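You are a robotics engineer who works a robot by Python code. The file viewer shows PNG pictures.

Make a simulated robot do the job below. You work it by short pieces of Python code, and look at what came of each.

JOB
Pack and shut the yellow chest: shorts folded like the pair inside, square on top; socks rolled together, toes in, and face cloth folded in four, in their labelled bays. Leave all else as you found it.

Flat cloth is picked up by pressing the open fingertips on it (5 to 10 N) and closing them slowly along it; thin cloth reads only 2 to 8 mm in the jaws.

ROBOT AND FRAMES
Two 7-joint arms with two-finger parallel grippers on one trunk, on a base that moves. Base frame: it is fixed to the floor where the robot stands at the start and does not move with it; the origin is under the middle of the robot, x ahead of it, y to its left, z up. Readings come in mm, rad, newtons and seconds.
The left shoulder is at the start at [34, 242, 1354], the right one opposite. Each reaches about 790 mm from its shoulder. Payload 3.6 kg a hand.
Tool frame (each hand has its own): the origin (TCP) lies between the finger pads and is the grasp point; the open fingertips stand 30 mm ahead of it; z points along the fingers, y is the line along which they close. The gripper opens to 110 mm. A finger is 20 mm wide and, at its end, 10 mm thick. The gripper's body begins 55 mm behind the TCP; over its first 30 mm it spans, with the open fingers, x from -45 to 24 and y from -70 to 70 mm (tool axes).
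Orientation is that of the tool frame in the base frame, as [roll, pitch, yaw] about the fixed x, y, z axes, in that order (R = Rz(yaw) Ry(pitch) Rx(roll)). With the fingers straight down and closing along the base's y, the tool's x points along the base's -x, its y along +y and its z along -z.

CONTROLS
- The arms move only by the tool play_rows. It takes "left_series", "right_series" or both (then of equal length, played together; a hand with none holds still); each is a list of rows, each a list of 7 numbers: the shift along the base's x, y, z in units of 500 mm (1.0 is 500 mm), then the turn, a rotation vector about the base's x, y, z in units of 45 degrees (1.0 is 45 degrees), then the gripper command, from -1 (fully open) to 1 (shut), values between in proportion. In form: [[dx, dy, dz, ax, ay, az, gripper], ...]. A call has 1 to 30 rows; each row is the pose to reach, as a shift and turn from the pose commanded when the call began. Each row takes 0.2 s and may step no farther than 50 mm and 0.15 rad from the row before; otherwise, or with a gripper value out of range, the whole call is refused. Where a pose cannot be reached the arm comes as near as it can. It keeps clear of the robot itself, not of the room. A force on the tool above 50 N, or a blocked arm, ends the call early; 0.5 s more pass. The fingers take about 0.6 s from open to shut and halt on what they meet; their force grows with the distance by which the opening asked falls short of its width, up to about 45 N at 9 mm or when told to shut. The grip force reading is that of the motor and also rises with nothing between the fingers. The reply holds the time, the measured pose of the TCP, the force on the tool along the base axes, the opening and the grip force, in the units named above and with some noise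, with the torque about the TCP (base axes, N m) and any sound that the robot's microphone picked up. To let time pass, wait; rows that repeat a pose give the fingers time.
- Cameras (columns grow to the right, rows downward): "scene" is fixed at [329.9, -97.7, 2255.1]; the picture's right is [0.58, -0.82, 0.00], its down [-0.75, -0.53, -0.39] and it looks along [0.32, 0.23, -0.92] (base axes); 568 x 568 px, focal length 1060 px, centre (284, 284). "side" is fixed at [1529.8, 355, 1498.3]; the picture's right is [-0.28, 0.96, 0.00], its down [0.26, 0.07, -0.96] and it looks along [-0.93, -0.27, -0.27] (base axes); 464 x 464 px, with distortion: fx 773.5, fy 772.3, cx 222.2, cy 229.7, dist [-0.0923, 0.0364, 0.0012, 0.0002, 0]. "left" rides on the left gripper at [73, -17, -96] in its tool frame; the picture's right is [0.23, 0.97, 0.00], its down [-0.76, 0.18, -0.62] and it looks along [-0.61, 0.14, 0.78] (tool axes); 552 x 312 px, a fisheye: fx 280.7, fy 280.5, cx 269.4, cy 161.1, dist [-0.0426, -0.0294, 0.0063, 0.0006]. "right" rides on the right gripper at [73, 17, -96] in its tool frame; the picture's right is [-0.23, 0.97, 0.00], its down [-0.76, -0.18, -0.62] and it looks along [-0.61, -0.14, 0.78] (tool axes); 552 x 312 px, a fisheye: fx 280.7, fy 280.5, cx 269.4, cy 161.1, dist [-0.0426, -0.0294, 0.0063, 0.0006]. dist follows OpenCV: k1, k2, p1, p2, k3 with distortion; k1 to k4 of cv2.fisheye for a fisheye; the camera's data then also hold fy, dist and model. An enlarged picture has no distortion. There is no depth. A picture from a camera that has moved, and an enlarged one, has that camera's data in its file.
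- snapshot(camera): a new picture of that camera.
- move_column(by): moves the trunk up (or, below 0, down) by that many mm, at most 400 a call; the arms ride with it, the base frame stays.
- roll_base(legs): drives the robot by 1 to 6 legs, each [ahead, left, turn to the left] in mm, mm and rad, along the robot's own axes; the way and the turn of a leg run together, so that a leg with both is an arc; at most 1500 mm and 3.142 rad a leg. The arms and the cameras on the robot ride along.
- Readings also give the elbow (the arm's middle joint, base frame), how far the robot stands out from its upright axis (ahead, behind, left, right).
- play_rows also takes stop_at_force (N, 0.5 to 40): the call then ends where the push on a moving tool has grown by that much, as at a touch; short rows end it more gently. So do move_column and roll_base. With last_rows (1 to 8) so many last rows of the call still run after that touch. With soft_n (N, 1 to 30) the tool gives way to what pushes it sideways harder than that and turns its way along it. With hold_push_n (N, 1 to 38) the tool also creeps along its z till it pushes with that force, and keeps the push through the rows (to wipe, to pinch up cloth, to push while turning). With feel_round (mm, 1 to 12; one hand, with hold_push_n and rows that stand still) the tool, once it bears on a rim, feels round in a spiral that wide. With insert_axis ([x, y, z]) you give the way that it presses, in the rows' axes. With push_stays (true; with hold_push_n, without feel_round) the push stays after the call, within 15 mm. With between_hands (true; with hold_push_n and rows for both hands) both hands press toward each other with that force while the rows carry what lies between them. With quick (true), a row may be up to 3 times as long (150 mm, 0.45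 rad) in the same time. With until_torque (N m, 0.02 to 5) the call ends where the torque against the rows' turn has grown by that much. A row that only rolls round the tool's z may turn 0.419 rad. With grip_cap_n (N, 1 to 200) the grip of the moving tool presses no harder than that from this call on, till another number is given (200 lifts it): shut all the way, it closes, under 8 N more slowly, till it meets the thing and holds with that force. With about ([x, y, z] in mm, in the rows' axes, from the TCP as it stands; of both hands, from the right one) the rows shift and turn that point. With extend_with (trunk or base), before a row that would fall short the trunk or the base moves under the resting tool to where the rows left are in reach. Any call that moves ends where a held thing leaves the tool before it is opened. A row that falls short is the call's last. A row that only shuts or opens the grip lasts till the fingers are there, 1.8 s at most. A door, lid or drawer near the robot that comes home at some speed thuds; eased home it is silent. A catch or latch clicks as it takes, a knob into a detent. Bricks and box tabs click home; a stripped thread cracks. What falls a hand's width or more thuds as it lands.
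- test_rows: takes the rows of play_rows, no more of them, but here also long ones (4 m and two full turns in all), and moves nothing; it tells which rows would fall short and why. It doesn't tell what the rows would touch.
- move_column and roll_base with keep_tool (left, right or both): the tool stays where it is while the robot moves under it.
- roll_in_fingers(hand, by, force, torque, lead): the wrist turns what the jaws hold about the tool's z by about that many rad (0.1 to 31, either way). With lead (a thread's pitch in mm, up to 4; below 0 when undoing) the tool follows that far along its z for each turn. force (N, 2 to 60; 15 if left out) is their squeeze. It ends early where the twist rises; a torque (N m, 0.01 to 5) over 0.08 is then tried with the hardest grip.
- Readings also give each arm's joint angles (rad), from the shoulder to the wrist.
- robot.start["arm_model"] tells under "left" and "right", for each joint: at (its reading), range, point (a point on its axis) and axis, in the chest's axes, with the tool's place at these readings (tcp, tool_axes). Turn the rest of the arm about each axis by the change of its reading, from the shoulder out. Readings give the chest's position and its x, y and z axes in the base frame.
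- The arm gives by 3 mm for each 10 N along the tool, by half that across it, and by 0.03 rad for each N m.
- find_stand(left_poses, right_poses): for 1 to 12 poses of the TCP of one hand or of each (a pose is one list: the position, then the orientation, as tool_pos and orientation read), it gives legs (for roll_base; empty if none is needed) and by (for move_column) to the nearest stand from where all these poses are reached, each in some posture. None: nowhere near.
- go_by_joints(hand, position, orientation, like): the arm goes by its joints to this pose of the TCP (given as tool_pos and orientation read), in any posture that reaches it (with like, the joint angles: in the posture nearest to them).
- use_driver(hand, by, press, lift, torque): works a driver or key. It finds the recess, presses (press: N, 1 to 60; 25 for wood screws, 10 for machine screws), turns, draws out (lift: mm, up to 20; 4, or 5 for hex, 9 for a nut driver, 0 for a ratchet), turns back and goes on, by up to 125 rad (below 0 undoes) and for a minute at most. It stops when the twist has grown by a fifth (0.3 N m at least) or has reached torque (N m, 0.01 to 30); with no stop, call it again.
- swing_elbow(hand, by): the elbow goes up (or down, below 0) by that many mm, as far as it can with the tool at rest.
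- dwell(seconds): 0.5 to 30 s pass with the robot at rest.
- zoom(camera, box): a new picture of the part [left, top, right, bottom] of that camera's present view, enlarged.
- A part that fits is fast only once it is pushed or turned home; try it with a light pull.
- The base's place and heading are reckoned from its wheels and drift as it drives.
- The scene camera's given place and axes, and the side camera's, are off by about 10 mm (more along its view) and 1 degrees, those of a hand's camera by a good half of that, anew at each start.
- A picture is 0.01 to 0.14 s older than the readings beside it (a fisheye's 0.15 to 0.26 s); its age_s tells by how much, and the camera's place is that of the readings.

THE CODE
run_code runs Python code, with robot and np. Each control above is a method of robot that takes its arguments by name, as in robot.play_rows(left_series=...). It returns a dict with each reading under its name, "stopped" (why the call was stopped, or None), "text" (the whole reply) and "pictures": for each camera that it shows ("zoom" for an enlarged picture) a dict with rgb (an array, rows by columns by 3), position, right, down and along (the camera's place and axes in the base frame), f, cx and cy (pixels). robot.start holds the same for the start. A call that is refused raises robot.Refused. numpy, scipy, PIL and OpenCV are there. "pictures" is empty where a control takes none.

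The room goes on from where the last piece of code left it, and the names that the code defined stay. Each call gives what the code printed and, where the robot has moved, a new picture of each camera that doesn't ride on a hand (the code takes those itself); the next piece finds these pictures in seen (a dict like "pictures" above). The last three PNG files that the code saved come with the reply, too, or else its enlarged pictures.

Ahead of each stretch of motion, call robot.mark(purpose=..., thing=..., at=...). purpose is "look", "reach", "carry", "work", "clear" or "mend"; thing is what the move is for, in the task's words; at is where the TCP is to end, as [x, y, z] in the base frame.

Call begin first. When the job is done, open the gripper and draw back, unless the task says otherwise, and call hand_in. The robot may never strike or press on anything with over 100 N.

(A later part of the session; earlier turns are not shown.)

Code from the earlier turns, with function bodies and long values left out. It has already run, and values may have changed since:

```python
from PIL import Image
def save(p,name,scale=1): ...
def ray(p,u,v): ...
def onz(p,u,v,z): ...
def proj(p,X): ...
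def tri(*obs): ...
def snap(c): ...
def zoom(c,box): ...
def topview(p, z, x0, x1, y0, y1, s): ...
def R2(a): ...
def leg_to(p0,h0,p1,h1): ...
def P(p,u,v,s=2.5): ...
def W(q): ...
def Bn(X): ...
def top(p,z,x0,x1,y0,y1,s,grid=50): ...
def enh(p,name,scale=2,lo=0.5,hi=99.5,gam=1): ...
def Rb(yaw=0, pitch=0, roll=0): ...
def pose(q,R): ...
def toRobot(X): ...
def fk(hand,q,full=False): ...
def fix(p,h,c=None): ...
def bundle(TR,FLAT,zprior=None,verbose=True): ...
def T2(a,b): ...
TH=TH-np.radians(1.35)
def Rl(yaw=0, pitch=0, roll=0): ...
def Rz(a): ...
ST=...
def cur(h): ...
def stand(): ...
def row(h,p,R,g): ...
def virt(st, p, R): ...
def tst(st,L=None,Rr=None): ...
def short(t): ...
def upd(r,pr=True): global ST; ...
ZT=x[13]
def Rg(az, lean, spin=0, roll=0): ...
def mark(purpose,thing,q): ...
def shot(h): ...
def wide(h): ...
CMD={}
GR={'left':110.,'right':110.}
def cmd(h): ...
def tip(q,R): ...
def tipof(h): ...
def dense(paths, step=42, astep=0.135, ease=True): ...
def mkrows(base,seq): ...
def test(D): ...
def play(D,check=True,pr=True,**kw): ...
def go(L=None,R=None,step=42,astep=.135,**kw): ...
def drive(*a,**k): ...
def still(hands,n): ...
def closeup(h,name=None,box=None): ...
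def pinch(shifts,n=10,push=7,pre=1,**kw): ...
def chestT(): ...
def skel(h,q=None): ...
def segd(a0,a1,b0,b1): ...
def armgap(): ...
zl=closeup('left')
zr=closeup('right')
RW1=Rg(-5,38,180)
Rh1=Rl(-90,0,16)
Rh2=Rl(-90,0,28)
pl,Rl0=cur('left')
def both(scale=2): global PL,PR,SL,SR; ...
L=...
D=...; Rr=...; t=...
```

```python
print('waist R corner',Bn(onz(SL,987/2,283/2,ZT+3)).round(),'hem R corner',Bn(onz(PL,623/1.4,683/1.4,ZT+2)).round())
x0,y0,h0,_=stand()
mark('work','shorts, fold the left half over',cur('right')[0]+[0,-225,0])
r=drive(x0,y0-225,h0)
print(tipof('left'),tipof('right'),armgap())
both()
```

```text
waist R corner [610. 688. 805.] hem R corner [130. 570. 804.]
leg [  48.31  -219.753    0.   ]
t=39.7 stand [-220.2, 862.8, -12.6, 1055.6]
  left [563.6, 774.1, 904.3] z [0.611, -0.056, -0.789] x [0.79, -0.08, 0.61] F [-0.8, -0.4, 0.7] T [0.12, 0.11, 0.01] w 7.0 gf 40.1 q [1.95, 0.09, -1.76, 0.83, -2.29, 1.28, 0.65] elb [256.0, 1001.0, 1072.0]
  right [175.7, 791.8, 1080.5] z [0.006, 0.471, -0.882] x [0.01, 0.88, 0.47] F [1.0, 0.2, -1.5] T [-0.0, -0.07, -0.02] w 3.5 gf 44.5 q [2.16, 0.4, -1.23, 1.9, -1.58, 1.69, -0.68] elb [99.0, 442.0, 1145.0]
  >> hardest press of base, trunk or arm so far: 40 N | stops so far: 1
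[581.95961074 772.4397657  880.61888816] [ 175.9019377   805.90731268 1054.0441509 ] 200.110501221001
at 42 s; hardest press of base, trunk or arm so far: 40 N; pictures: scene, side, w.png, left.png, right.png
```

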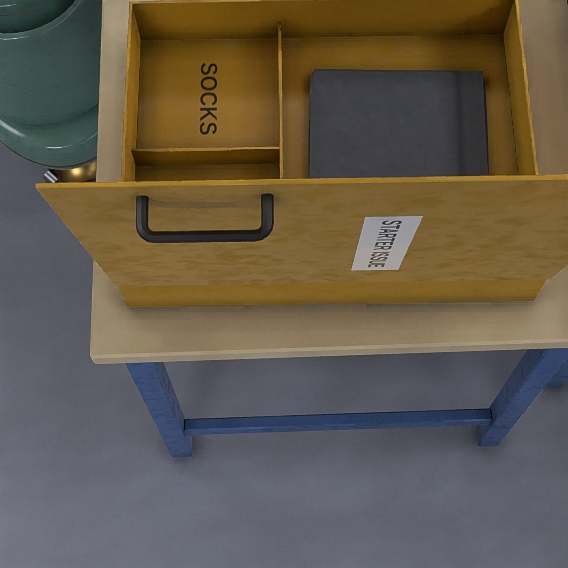

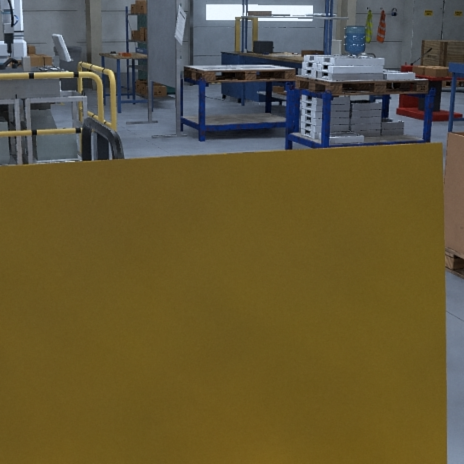

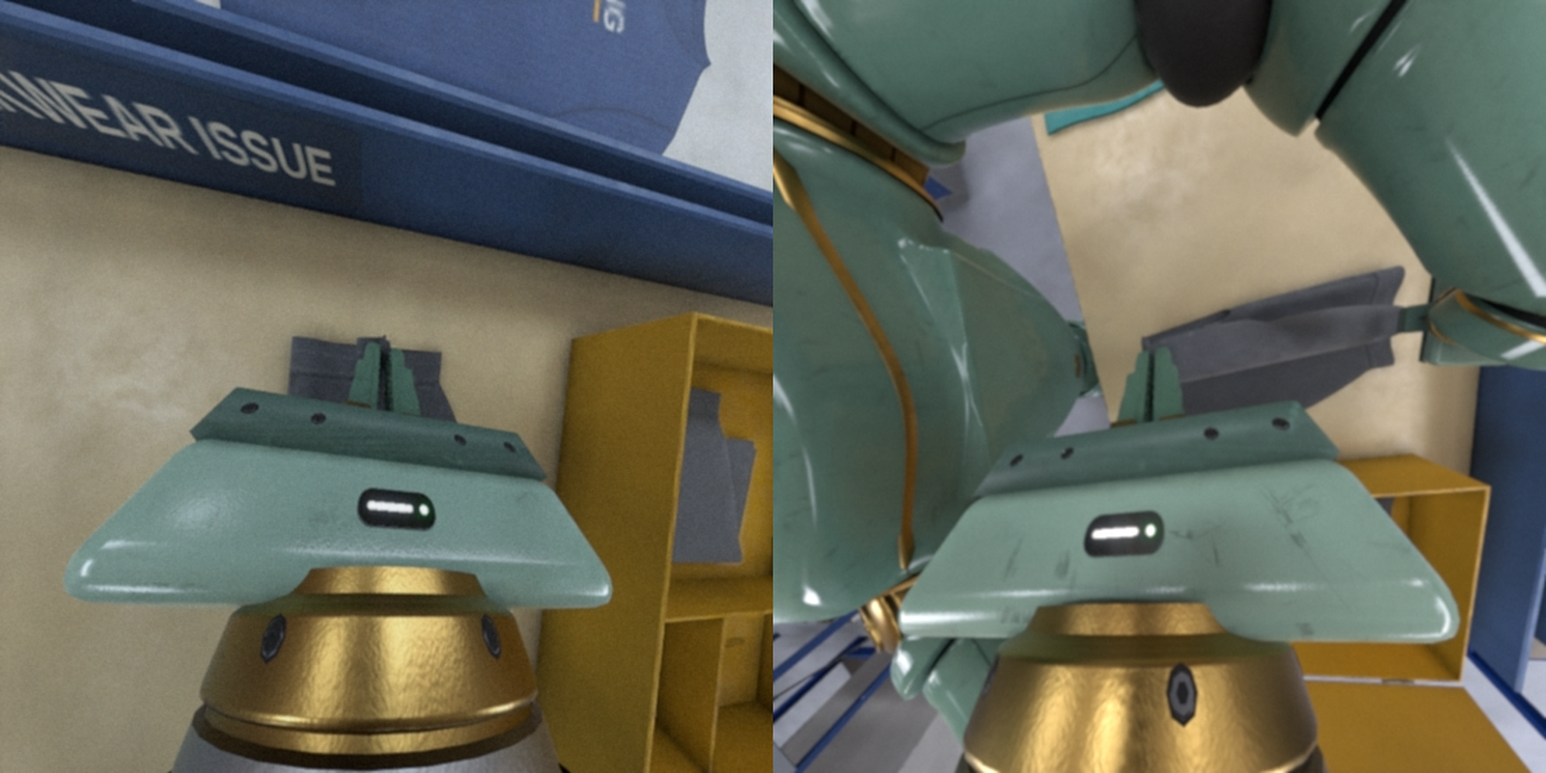

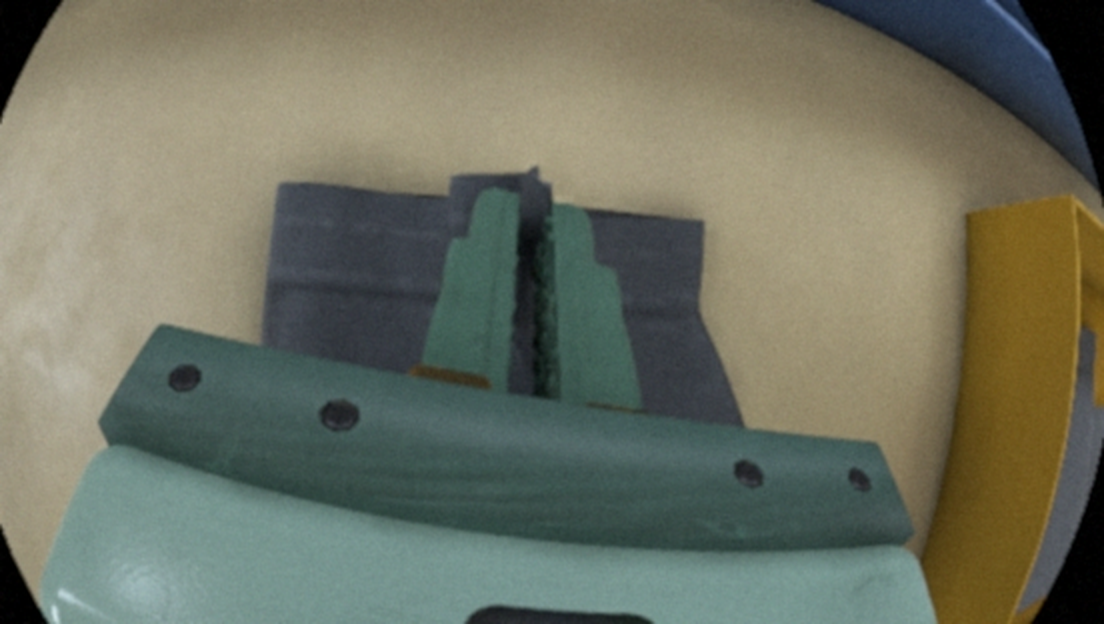

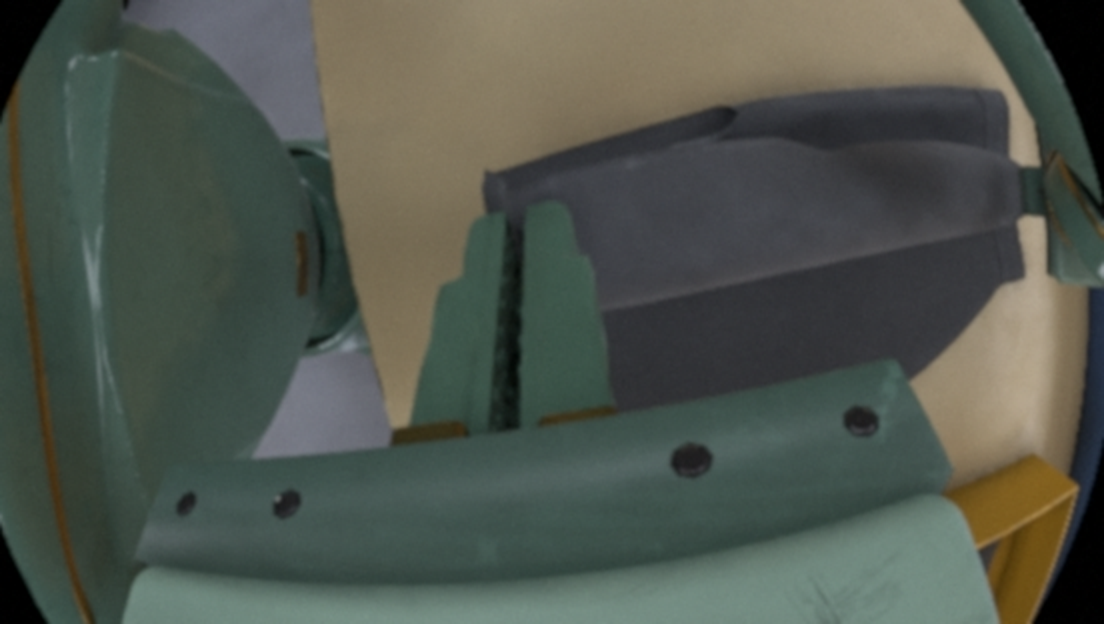

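```python
def triB(*o):
    X,e=tri(*o); return Bn(X).round(1),e
print('chest top far-left',triB((SL,1076/2,196/2),(SR,1078/2,487/2)))
print('chest bottom far-left',triB((SL,967/2,214/2),(SR,1033/2,456/2)),Bn(onz(SL,967/2,214/2,ZT)).round())
print('waist R corner',Bn(onz(SL,703/2,220/2,ZT+3)).round(),'fold',Bn(onz(SL,279/2,183/2,ZT+12)).round(), triB((SL,279/2,183/2),(SR,1005/2,92/2)))
Image.fromarray(np.hstack([top(PL,ZT+3,0,750,400,1050,1,50),top(PR,ZT+3,0,750,400,1050,1,50)])).save('a.png')
```

```text
chest top far-left (array([647.1, 484.6, 903.3]), [1.7, 1.7])
chest bottom far-left (array([650.9, 478.1, 799.8]), [0.1, 0.1]) [650. 480. 802.]
waist R corner [608. 685. 805.] fold [605. 865. 814.] (array([603.9, 863.3, 819.2]), [0.5, 0.5])
at 42 s; hardest press of base, trunk or arm so far: 40 N; pictures: a.png
```

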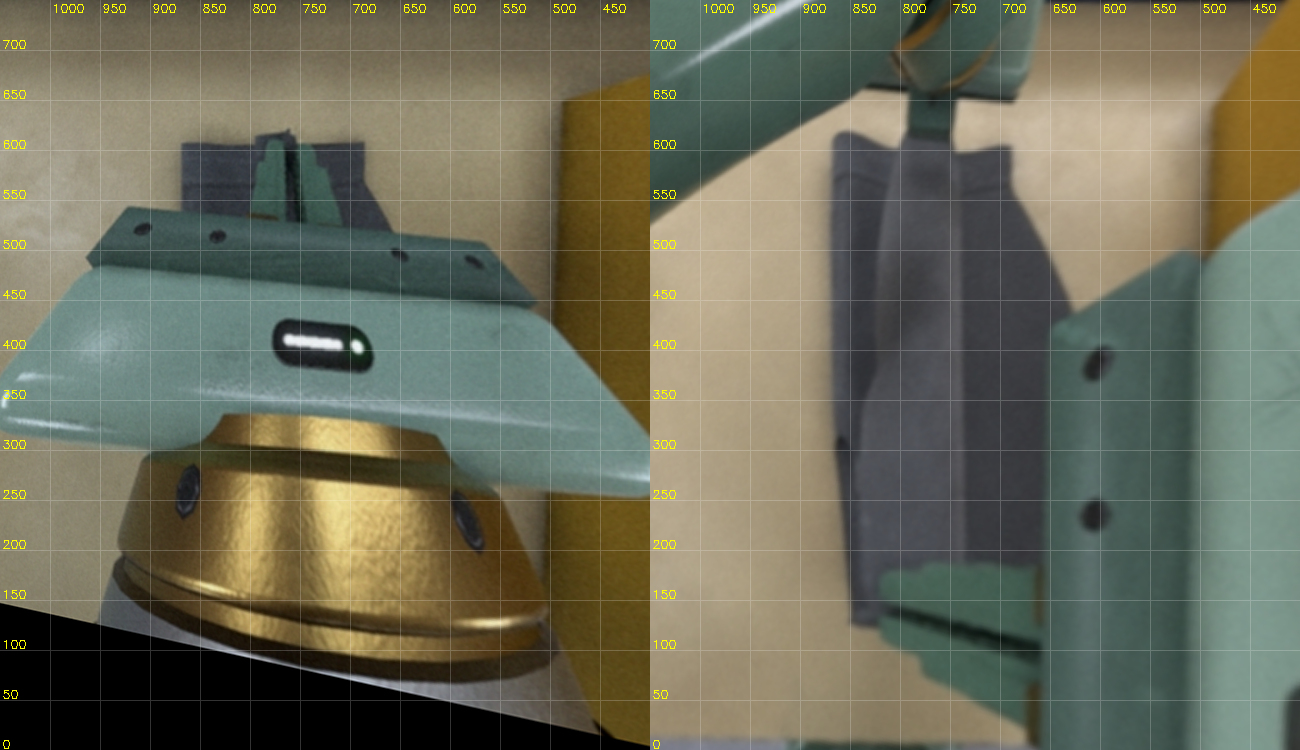

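```python
RW2=Rg(-8,48,180); Rh3=Rl(-90,0,10)
L=[(tip([584,752,848],Rg(-6,44,180)),Rg(-6,44,180),0),(tip([586,736,820],RW2),RW2,0)]
Rr=[(tip([175,680,925],Rl(-90,0,20)),Rl(-90,0,20),0),(tip([173,594,817],Rh3),Rh3,0)]
mark('work','shorts, lay the left half on the right',Rr[-1][0])
r=go(L,Rr,step=24)
if r:
    print(tipof('left'),tipof('right'),armgap()); both()
```

```text
t=45.6 stand [-220.3, 862.7, -12.7, 1055.8]
  left [562.7, 738.0, 841.8] z [0.737, -0.098, -0.669] x [0.66, -0.1, 0.74] F [-1.7, -1.1, 4.6] T [0.2, 0.07, 0.08] w 7.0 gf 40.8 q [1.82, 0.03, -1.82, 0.84, -2.54, 1.08, 0.95] elb [251.0, 982.0, 1028.0]
  right [172.9, 588.2, 846.1] z [-0.002, 0.173, -0.985] x [-0.0, 0.98, 0.17] F [2.4, 1.4, 0.6] T [0.13, -0.06, 0.03] w 3.5 gf 44.8 q [1.88, 0.93, -1.65, 2.17, -2.0, 1.63, -1.06] elb [-2.0, 325.0, 1051.0]
  >> left joints allow a turn about the tool's z of: [4.189, -2.269] | right joints allow a turn about the tool's z of: [4.538, -1.92] | hardest press of base, trunk or arm so far: 40 N | stops so far: 1
[584.76180594 735.0229954  821.73221758] [172.7914316  593.35476481 816.55303283] 312.4170603925216
at 46 s; hardest press of base, trunk or arm so far: 40 N; pictures: scene, side, w.png, left.png, right.png
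```

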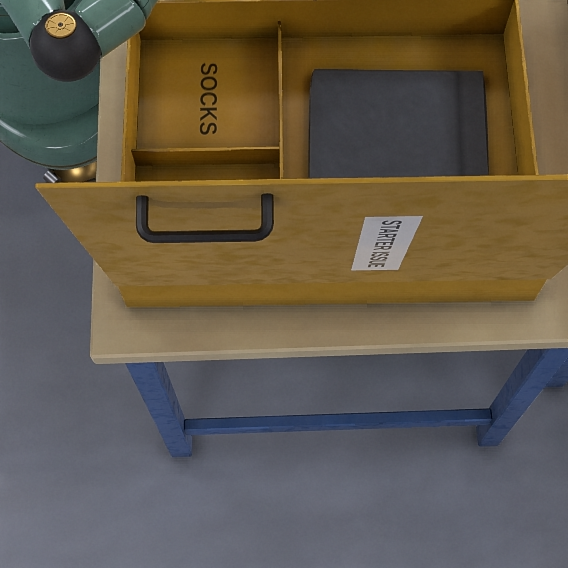

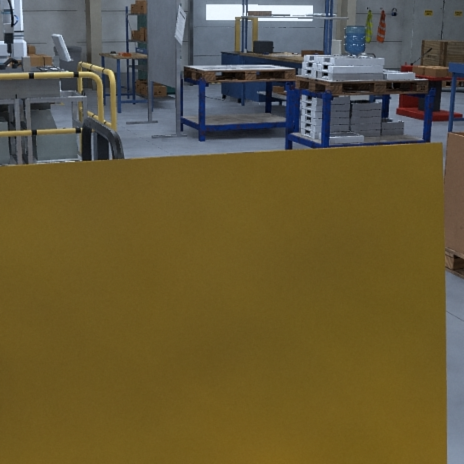

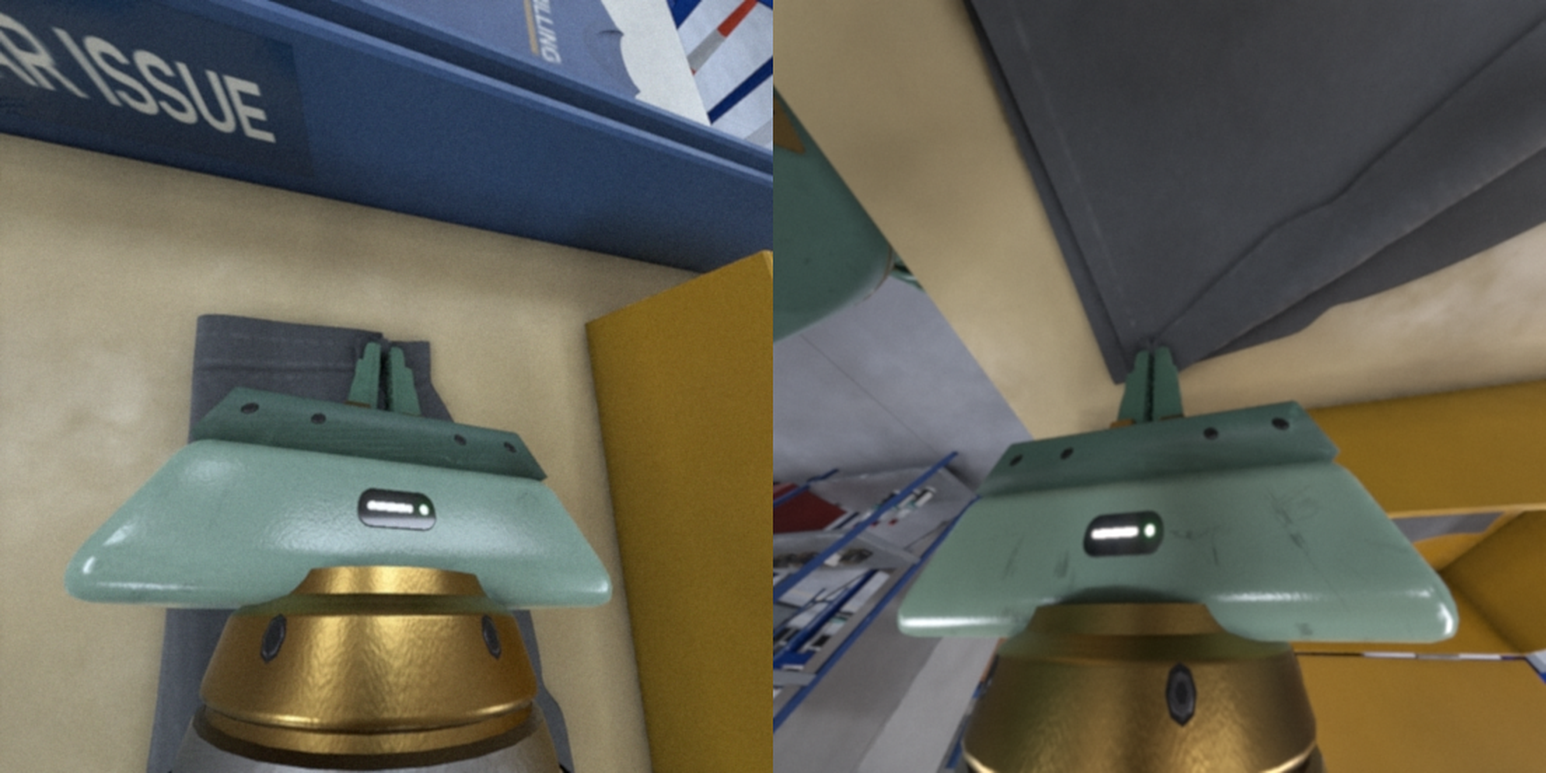

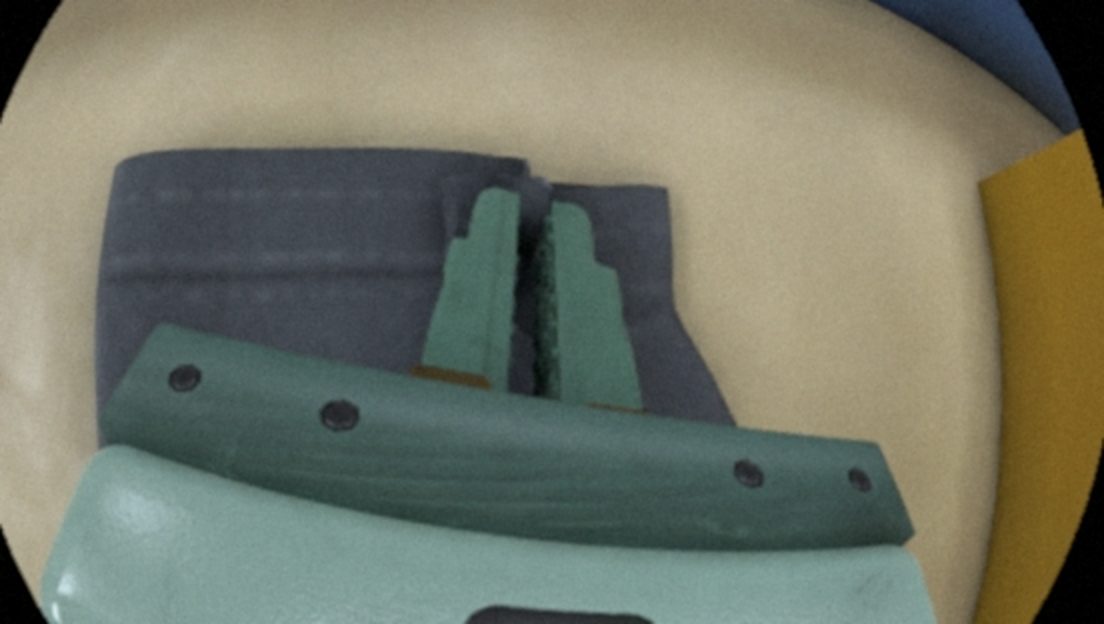

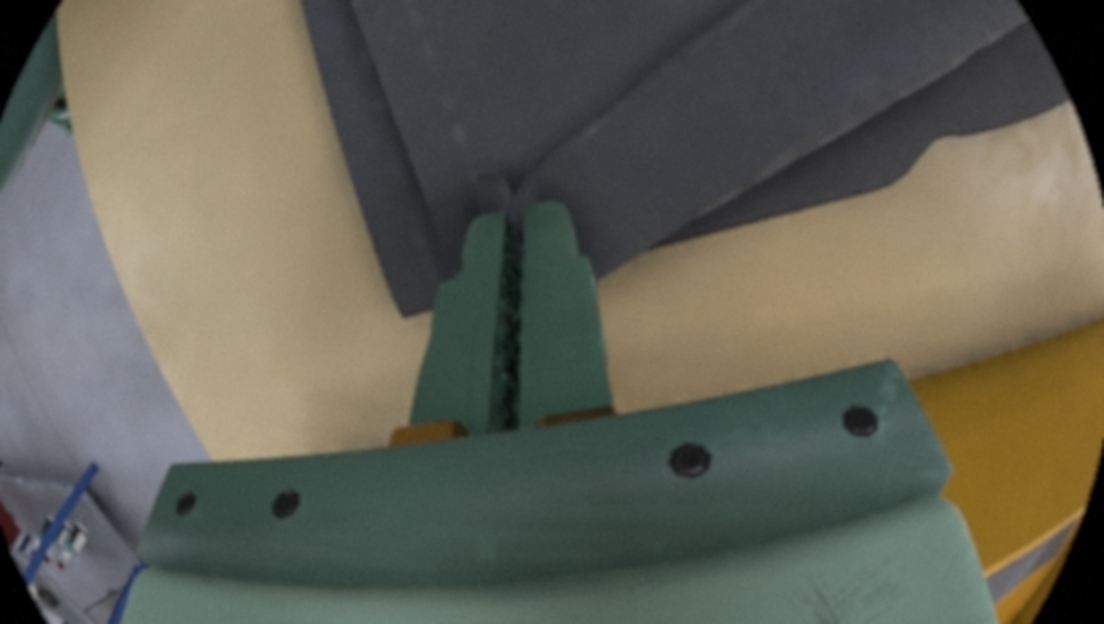

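```python
Image.fromarray(top(PR,ZT+8,50,700,500,950,.7,50)).save('b.png')
RW3=Rg(-18,50,180)
L=[(tip([586,728,823],RW2),RW2,18),(tip([586,700,823],Rg(-13,49,180)),Rg(-13,49,180),24),(tip([584,672,823],RW3),RW3,24)]
D=dense({'left':L},10); t=test(D); print(t)
if t.startswith('every'):
    mark('work','shorts, stroke the waist corner flat',L[-1][0])
    r=play(D,check=False); print(tipof('left'),armgap())
    PL=wide('left'); PR=wide('right'); SL=shot('left'); save(SL,'left.png',2)
    Image.fromarray(np.hstack([PL['rgb'],PR['rgb']]).astype('uint8')).resize((1546,773),Image.LANCZOS).save('w.png')
```

```text
every row is in reach
t=47.8 stand [-220.3, 862.7, -12.7, 1055.6]
  left [561.8, 678.6, 842.3] z [0.729, -0.237, -0.643] x [0.61, -0.2, 0.77] F [0.4, -0.6, 0.0] T [0.15, 0.02, 0.02] w 23.2 gf 0.1 q [1.76, -0.13, -1.74, 0.58, -2.44, 0.89, 0.76] elb [232.0, 935.0, 1013.0]
  right [172.8, 588.2, 846.4] z [-0.006, 0.174, -0.985] x [-0.0, 0.98, 0.17] F [0.2, 0.3, 0.5] T [0.06, -0.05, 0.01] w 3.5 gf 45.4 q [1.88, 0.93, -1.65, 2.17, -1.99, 1.64, -1.06] elb [-2.0, 325.0, 1051.0]
  >> left joints allow a turn about the tool's z of: [3.84, -2.443] | hardest press of base, trunk or arm so far: 40 N | stops so far: 1
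[583.70654222 671.44803363 823.02428342] 289.17526749409615
at 48 s; hardest press of base, trunk or arm so far: 40 N; pictures: scene, side, b.png, left.png, w.png
```

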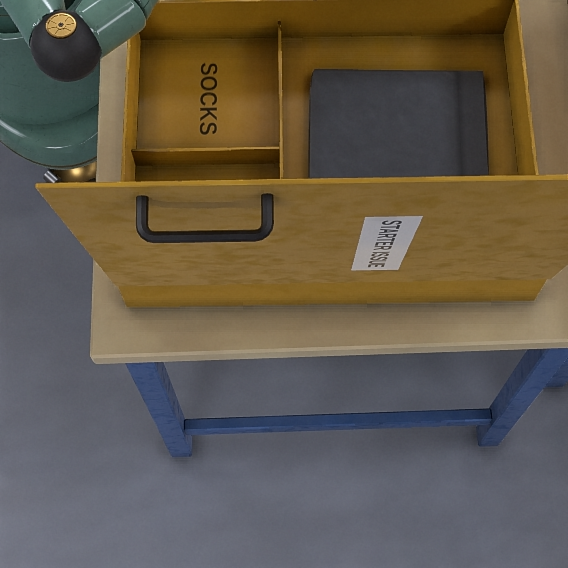

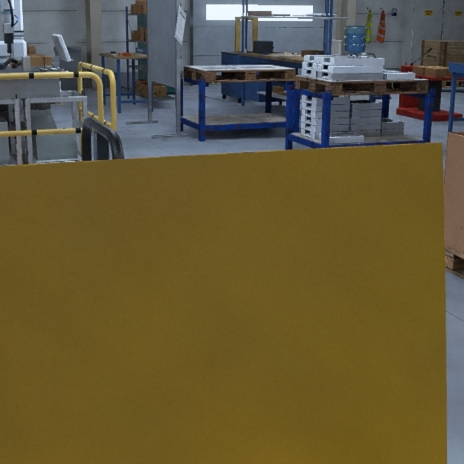

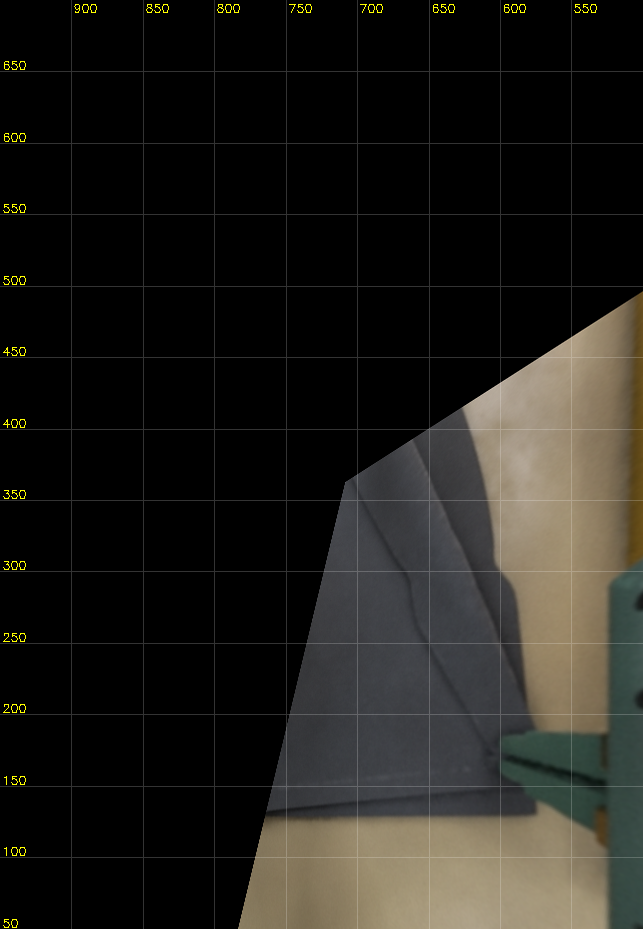

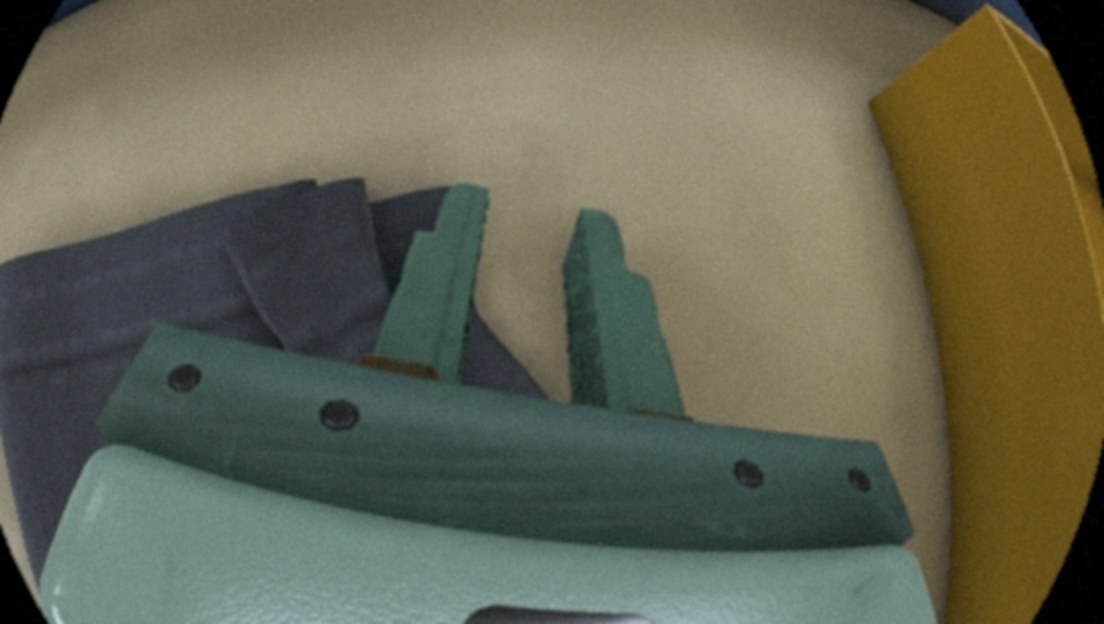

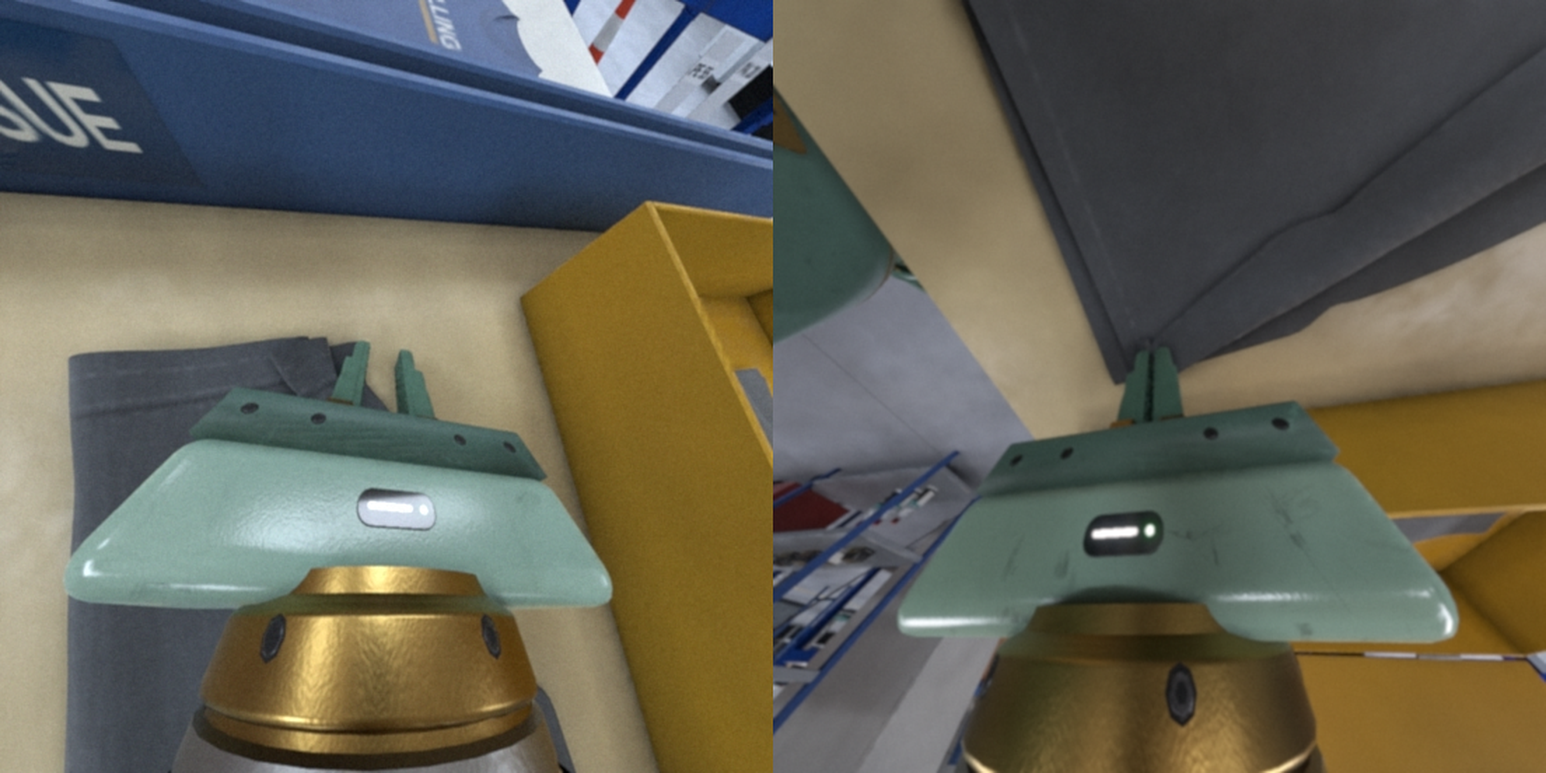

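```python
z1=fix(zoom('left',[90,60,260,200]),'left'); enh(z1,'a.png',1.8,gam=.8)
z2=fix(zoom('right',[230,0,552,160]),'right'); enh(z2,'b.png',1.8,gam=.8)
print({k:v for k,v in z2.items() if k!='rgb'})
def ct(im,lo=2,hi=70):
    a=im.astype(float); g=a.mean(2); m=g>5; l,h=np.percentile(g[m],[lo,hi]); return np.clip((a-l*.8)/(h*1.25-l*.8)*255,0,255).astype('uint8')
Image.fromarray(np.hstack([ct(top(z1,ZT+9,450,680,620,880,.4,25)),ct(top(z2,ZT+9,50,625,520,900,1,50))])).save('c.png')
```

```text
{'position': array([1184.35419269,  649.36933123,  954.57541256]), 'right': array([ 0.39892683, -0.91655963, -0.0278537 ]), 'down': array([-0.7928716 , -0.36003367,  0.49166084]), 'along': array([-0.46066475, -0.17405229, -0.87034119]), 'f': 239.2, 'cx': 38.9, 'cy': 512.7, 'age_s': 0.191}
at 48 s; hardest press of base, trunk or arm so far: 40 N; pictures: a.png, b.png, c.png
```

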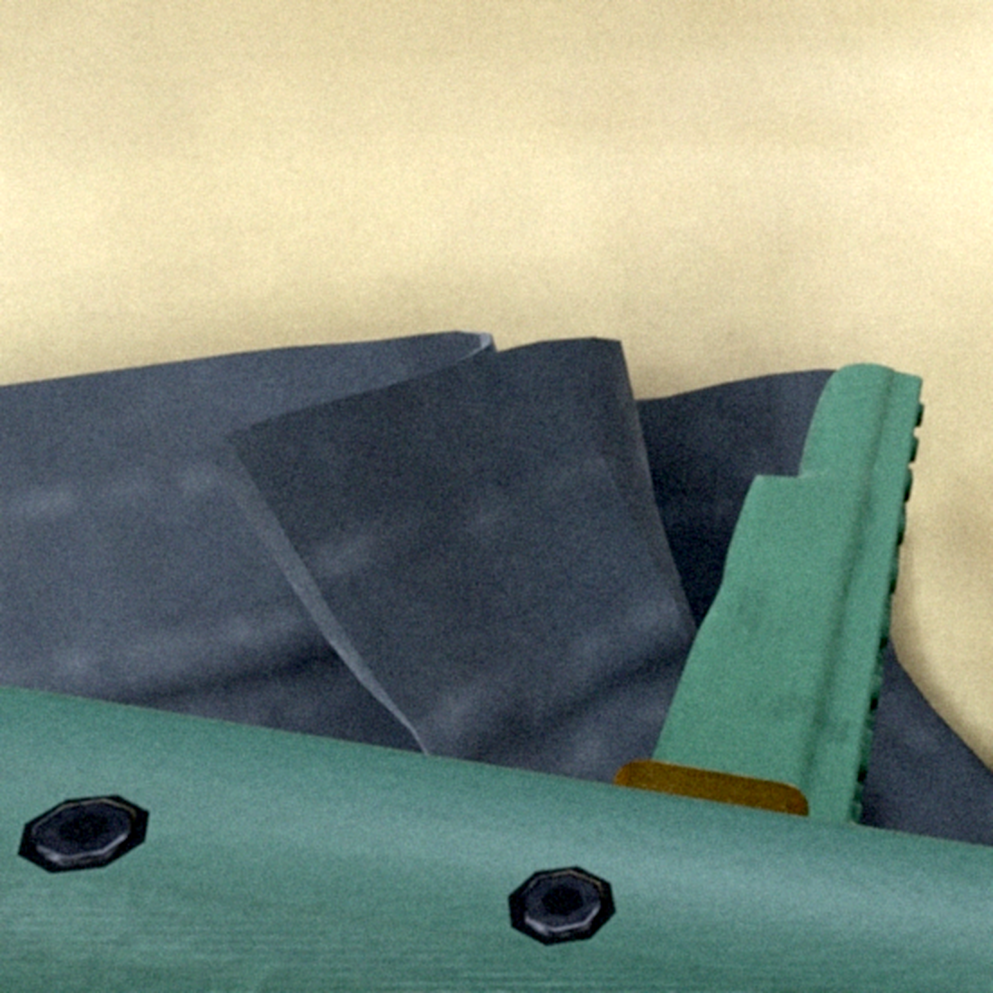

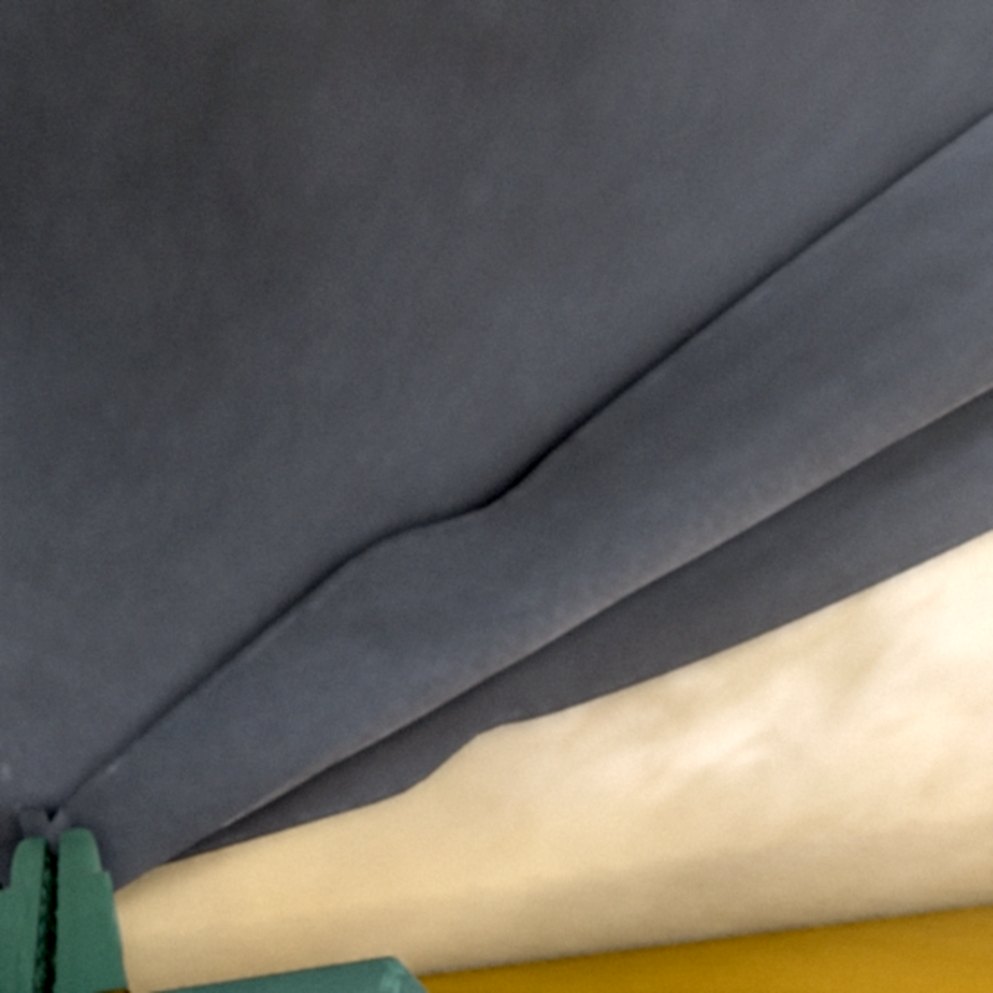

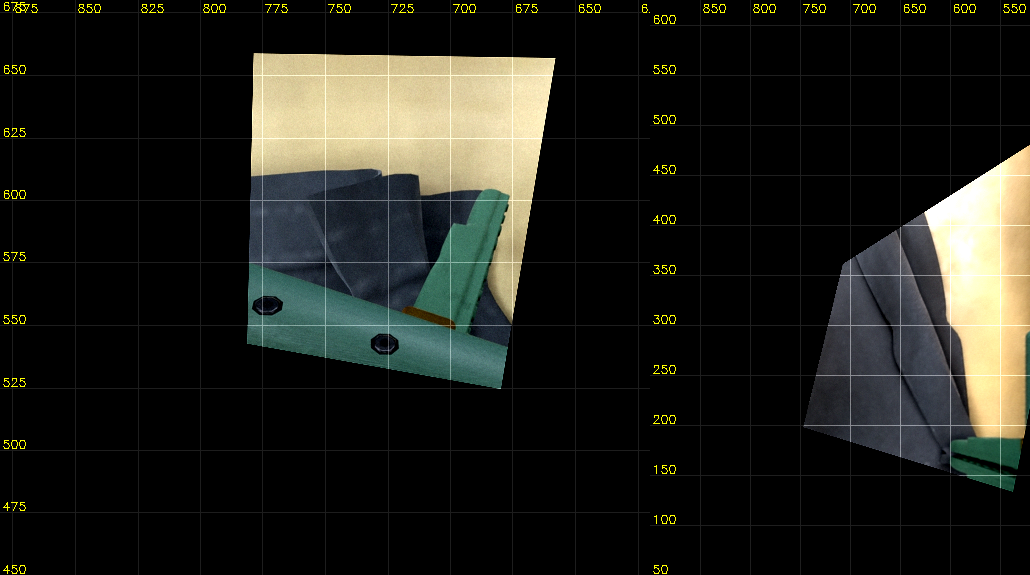

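```python
Rv=Rl(-90,0,2); RW4=Rg(-10,48,180,-5)
pl,Rl0=cmd('left'); pr_,Rr0=cmd('right')
L=[(pl+[0,0,4],Rl0,30),(pl+[0,8,10],Rl0,45),(tip([584,715,838],RW4),RW4,70),(tip([582,742,826],RW4),RW4,70)]
Rr=[(pr_+[-9,0,-2],Rr0,20),(pr_+[-18,0,-2],Rr0,42),(tip([175,620,850],Rl(-90,0,6)),Rl(-90,0,6),70),(tip([225,690,830],Rv),Rv,104)]
mark('mend','shorts, smooth the turned-back edge',Rr[-1][0])
D=dense({'left':L,'right':Rr},10); n=len(D['left']); print(n)
# slow opening first
D['right']=[(pr_+[-4.5*i,0,-.5*i],Rr0,10.5*i) for i in range(1,5)]
D['left']=[(pl+[0,2*i,2.5*i],Rl0,24+5*i) for i in range(1,5)]
sv=dict(CMD),dict(GR)
for h in D: CMD[h]=D[h][-1][:2]; GR[h]=D[h][-1][2]
D2=dense({'left':L[2:],'right':Rr[2:]},25)
CMD.clear();CMD.update(sv[0]);GR.update(sv[1])
D={h:D[h]+D2[h] for h in D}
r=play(D)
print(tipof('left'),tipof('right'),armgap()); both()
```

```text
18
t=51.3 stand [-220.3, 862.7, -12.7, 1055.6]
  left [559.7, 746.9, 845.5] z [0.731, -0.186, -0.656] x [0.66, -0.06, 0.75] F [0.2, -0.7, 0.4] T [0.16, 0.05, 0.04] w 70.2 gf 0.1 q [1.81, 0.14, -1.78, 0.99, -2.57, 1.03, 1.03] elb [258.0, 1016.0, 1028.0]
  right [224.2, 687.7, 860.3] z [-0.0, 0.038, -0.999] x [0.0, 1.0, 0.04] F [-0.1, -0.1, -0.2] T [0.01, -0.01, 0.0] w 103.7 gf 0.0 q [1.94, 0.48, -1.66, 1.94, -2.06, 1.76, -0.88] elb [101.0, 419.0, 1070.0]
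  >> left joints allow a turn about the tool's z of: [4.363, -2.094] | right joints allow a turn about the tool's z of: [4.363, -2.094] | hardest press of base, trunk or arm so far: 40 N | stops so far: 1
[581.60260487 741.36529726 825.80683964] [224.1720919  688.86561949 830.32165988] 218.24470610453648
at 51 s; hardest press of base, trunk or arm so far: 40 N; pictures: scene, side, w.png, left.png, right.png
```

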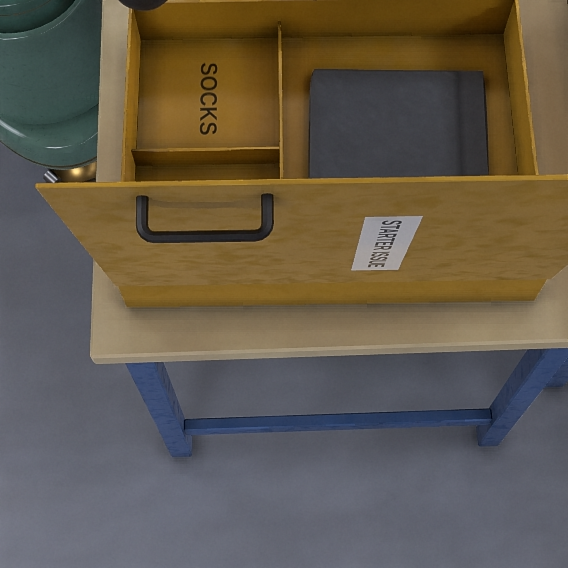

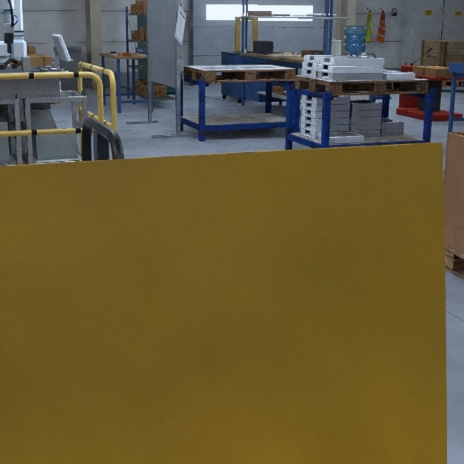

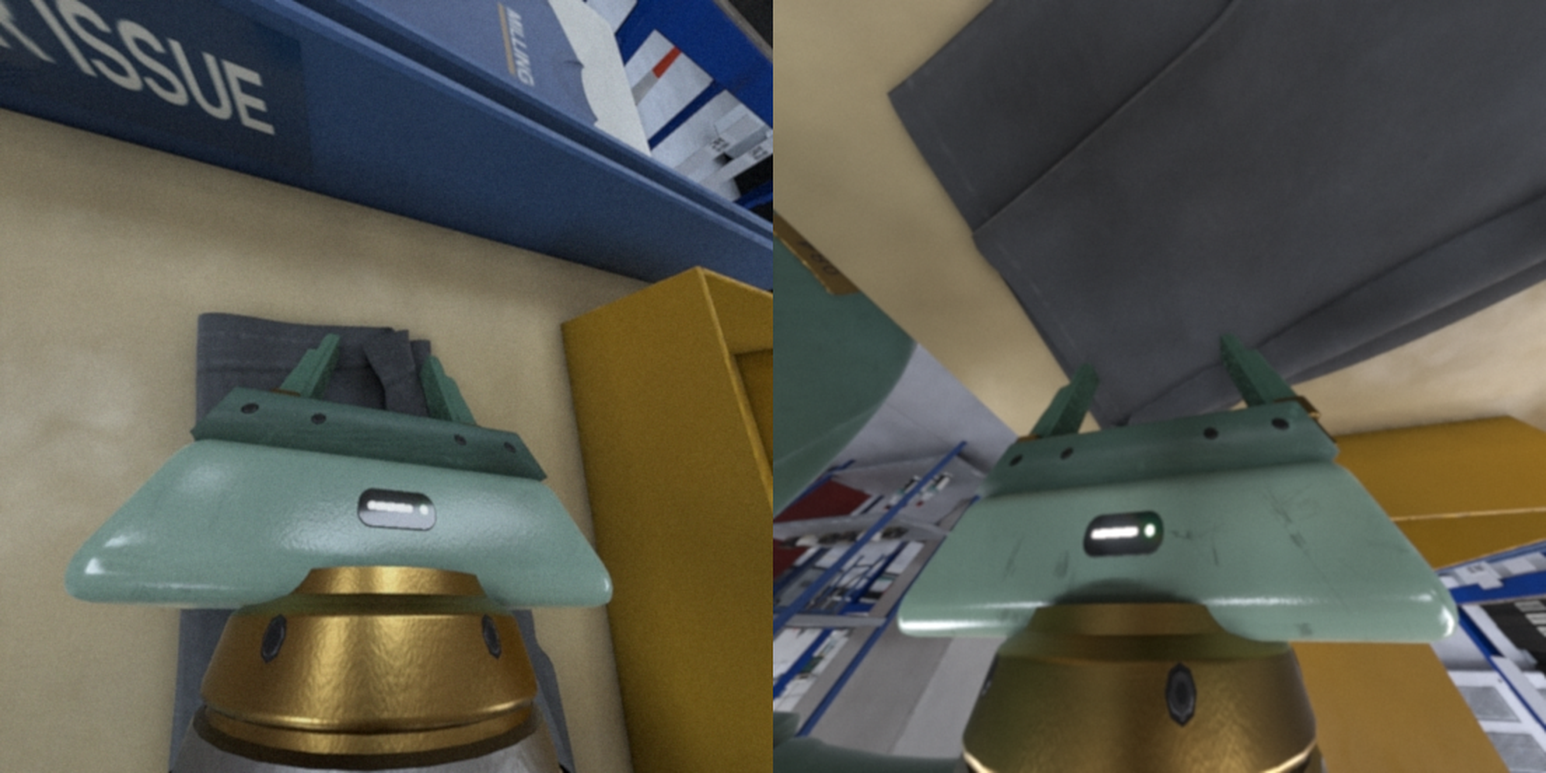

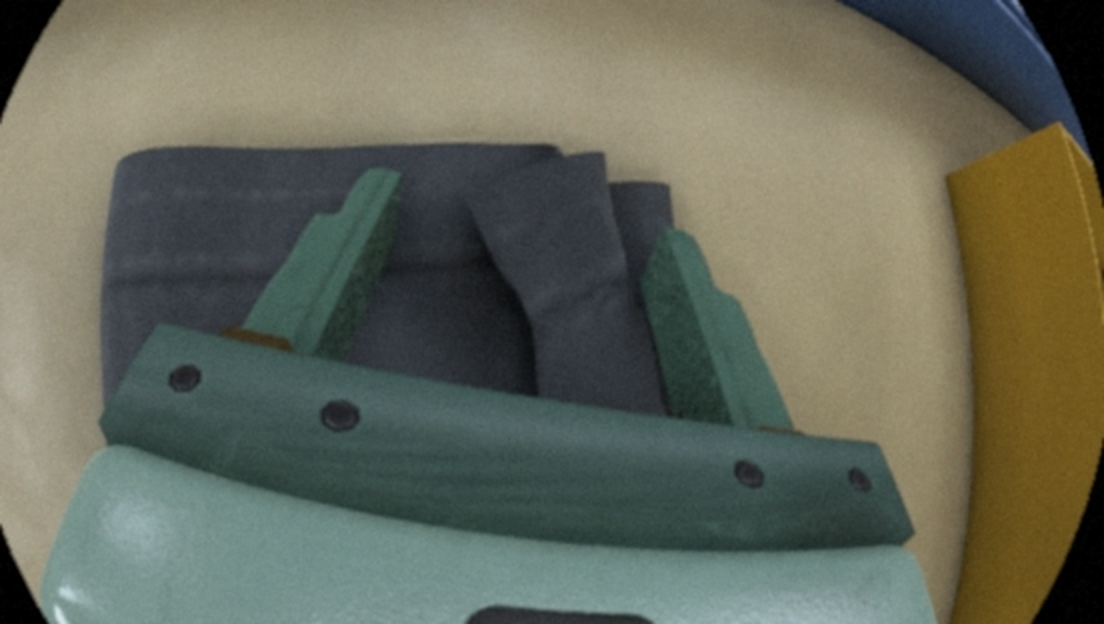

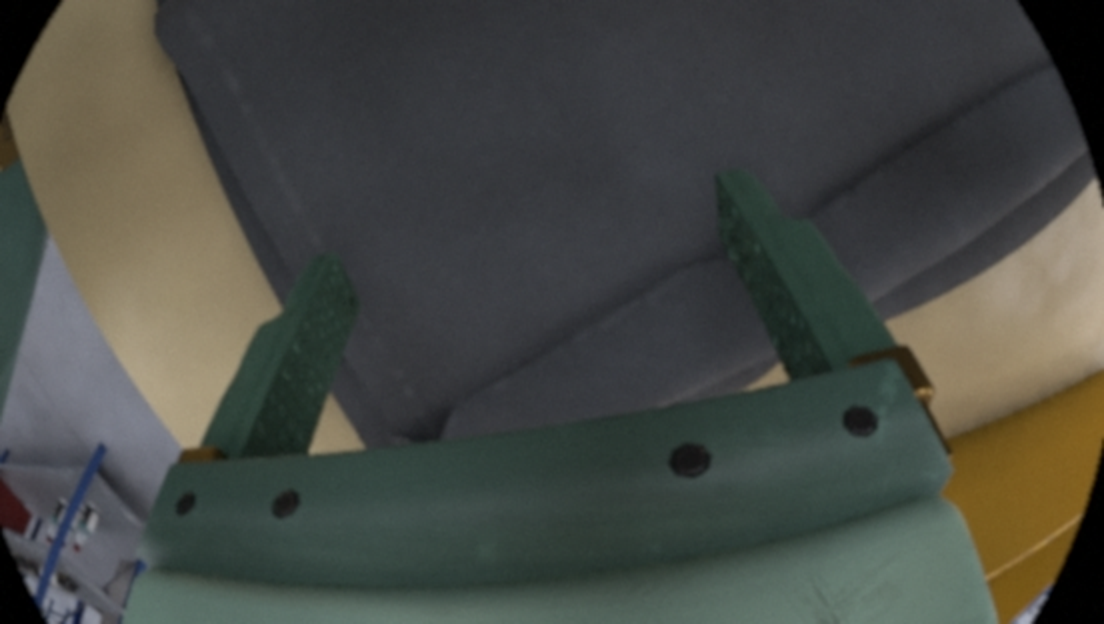

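```python
Image.fromarray(ct(top(PR,ZT+7,50,650,500,950,.6,50),2,60)).save('a.png')
z2=fix(zoom('right',[40,0,160,60]),'right'); enh(z2,'b.png',1.8,gam=.7)
z3=fix(zoom('right',[60,0,552,100]),'right'); enh(z3,'c.png',1.8,gam=.7)
print(z2['f'],z2['cx'],z2['cy'],z3['f'],z3['cx'],z3['cy'])
```

```text
496.7 769.8 647.1 162.2 203.9 347.8
at 51 s; hardest press of base, trunk or arm so far: 40 N; pictures: a.png, b.png, c.png
```

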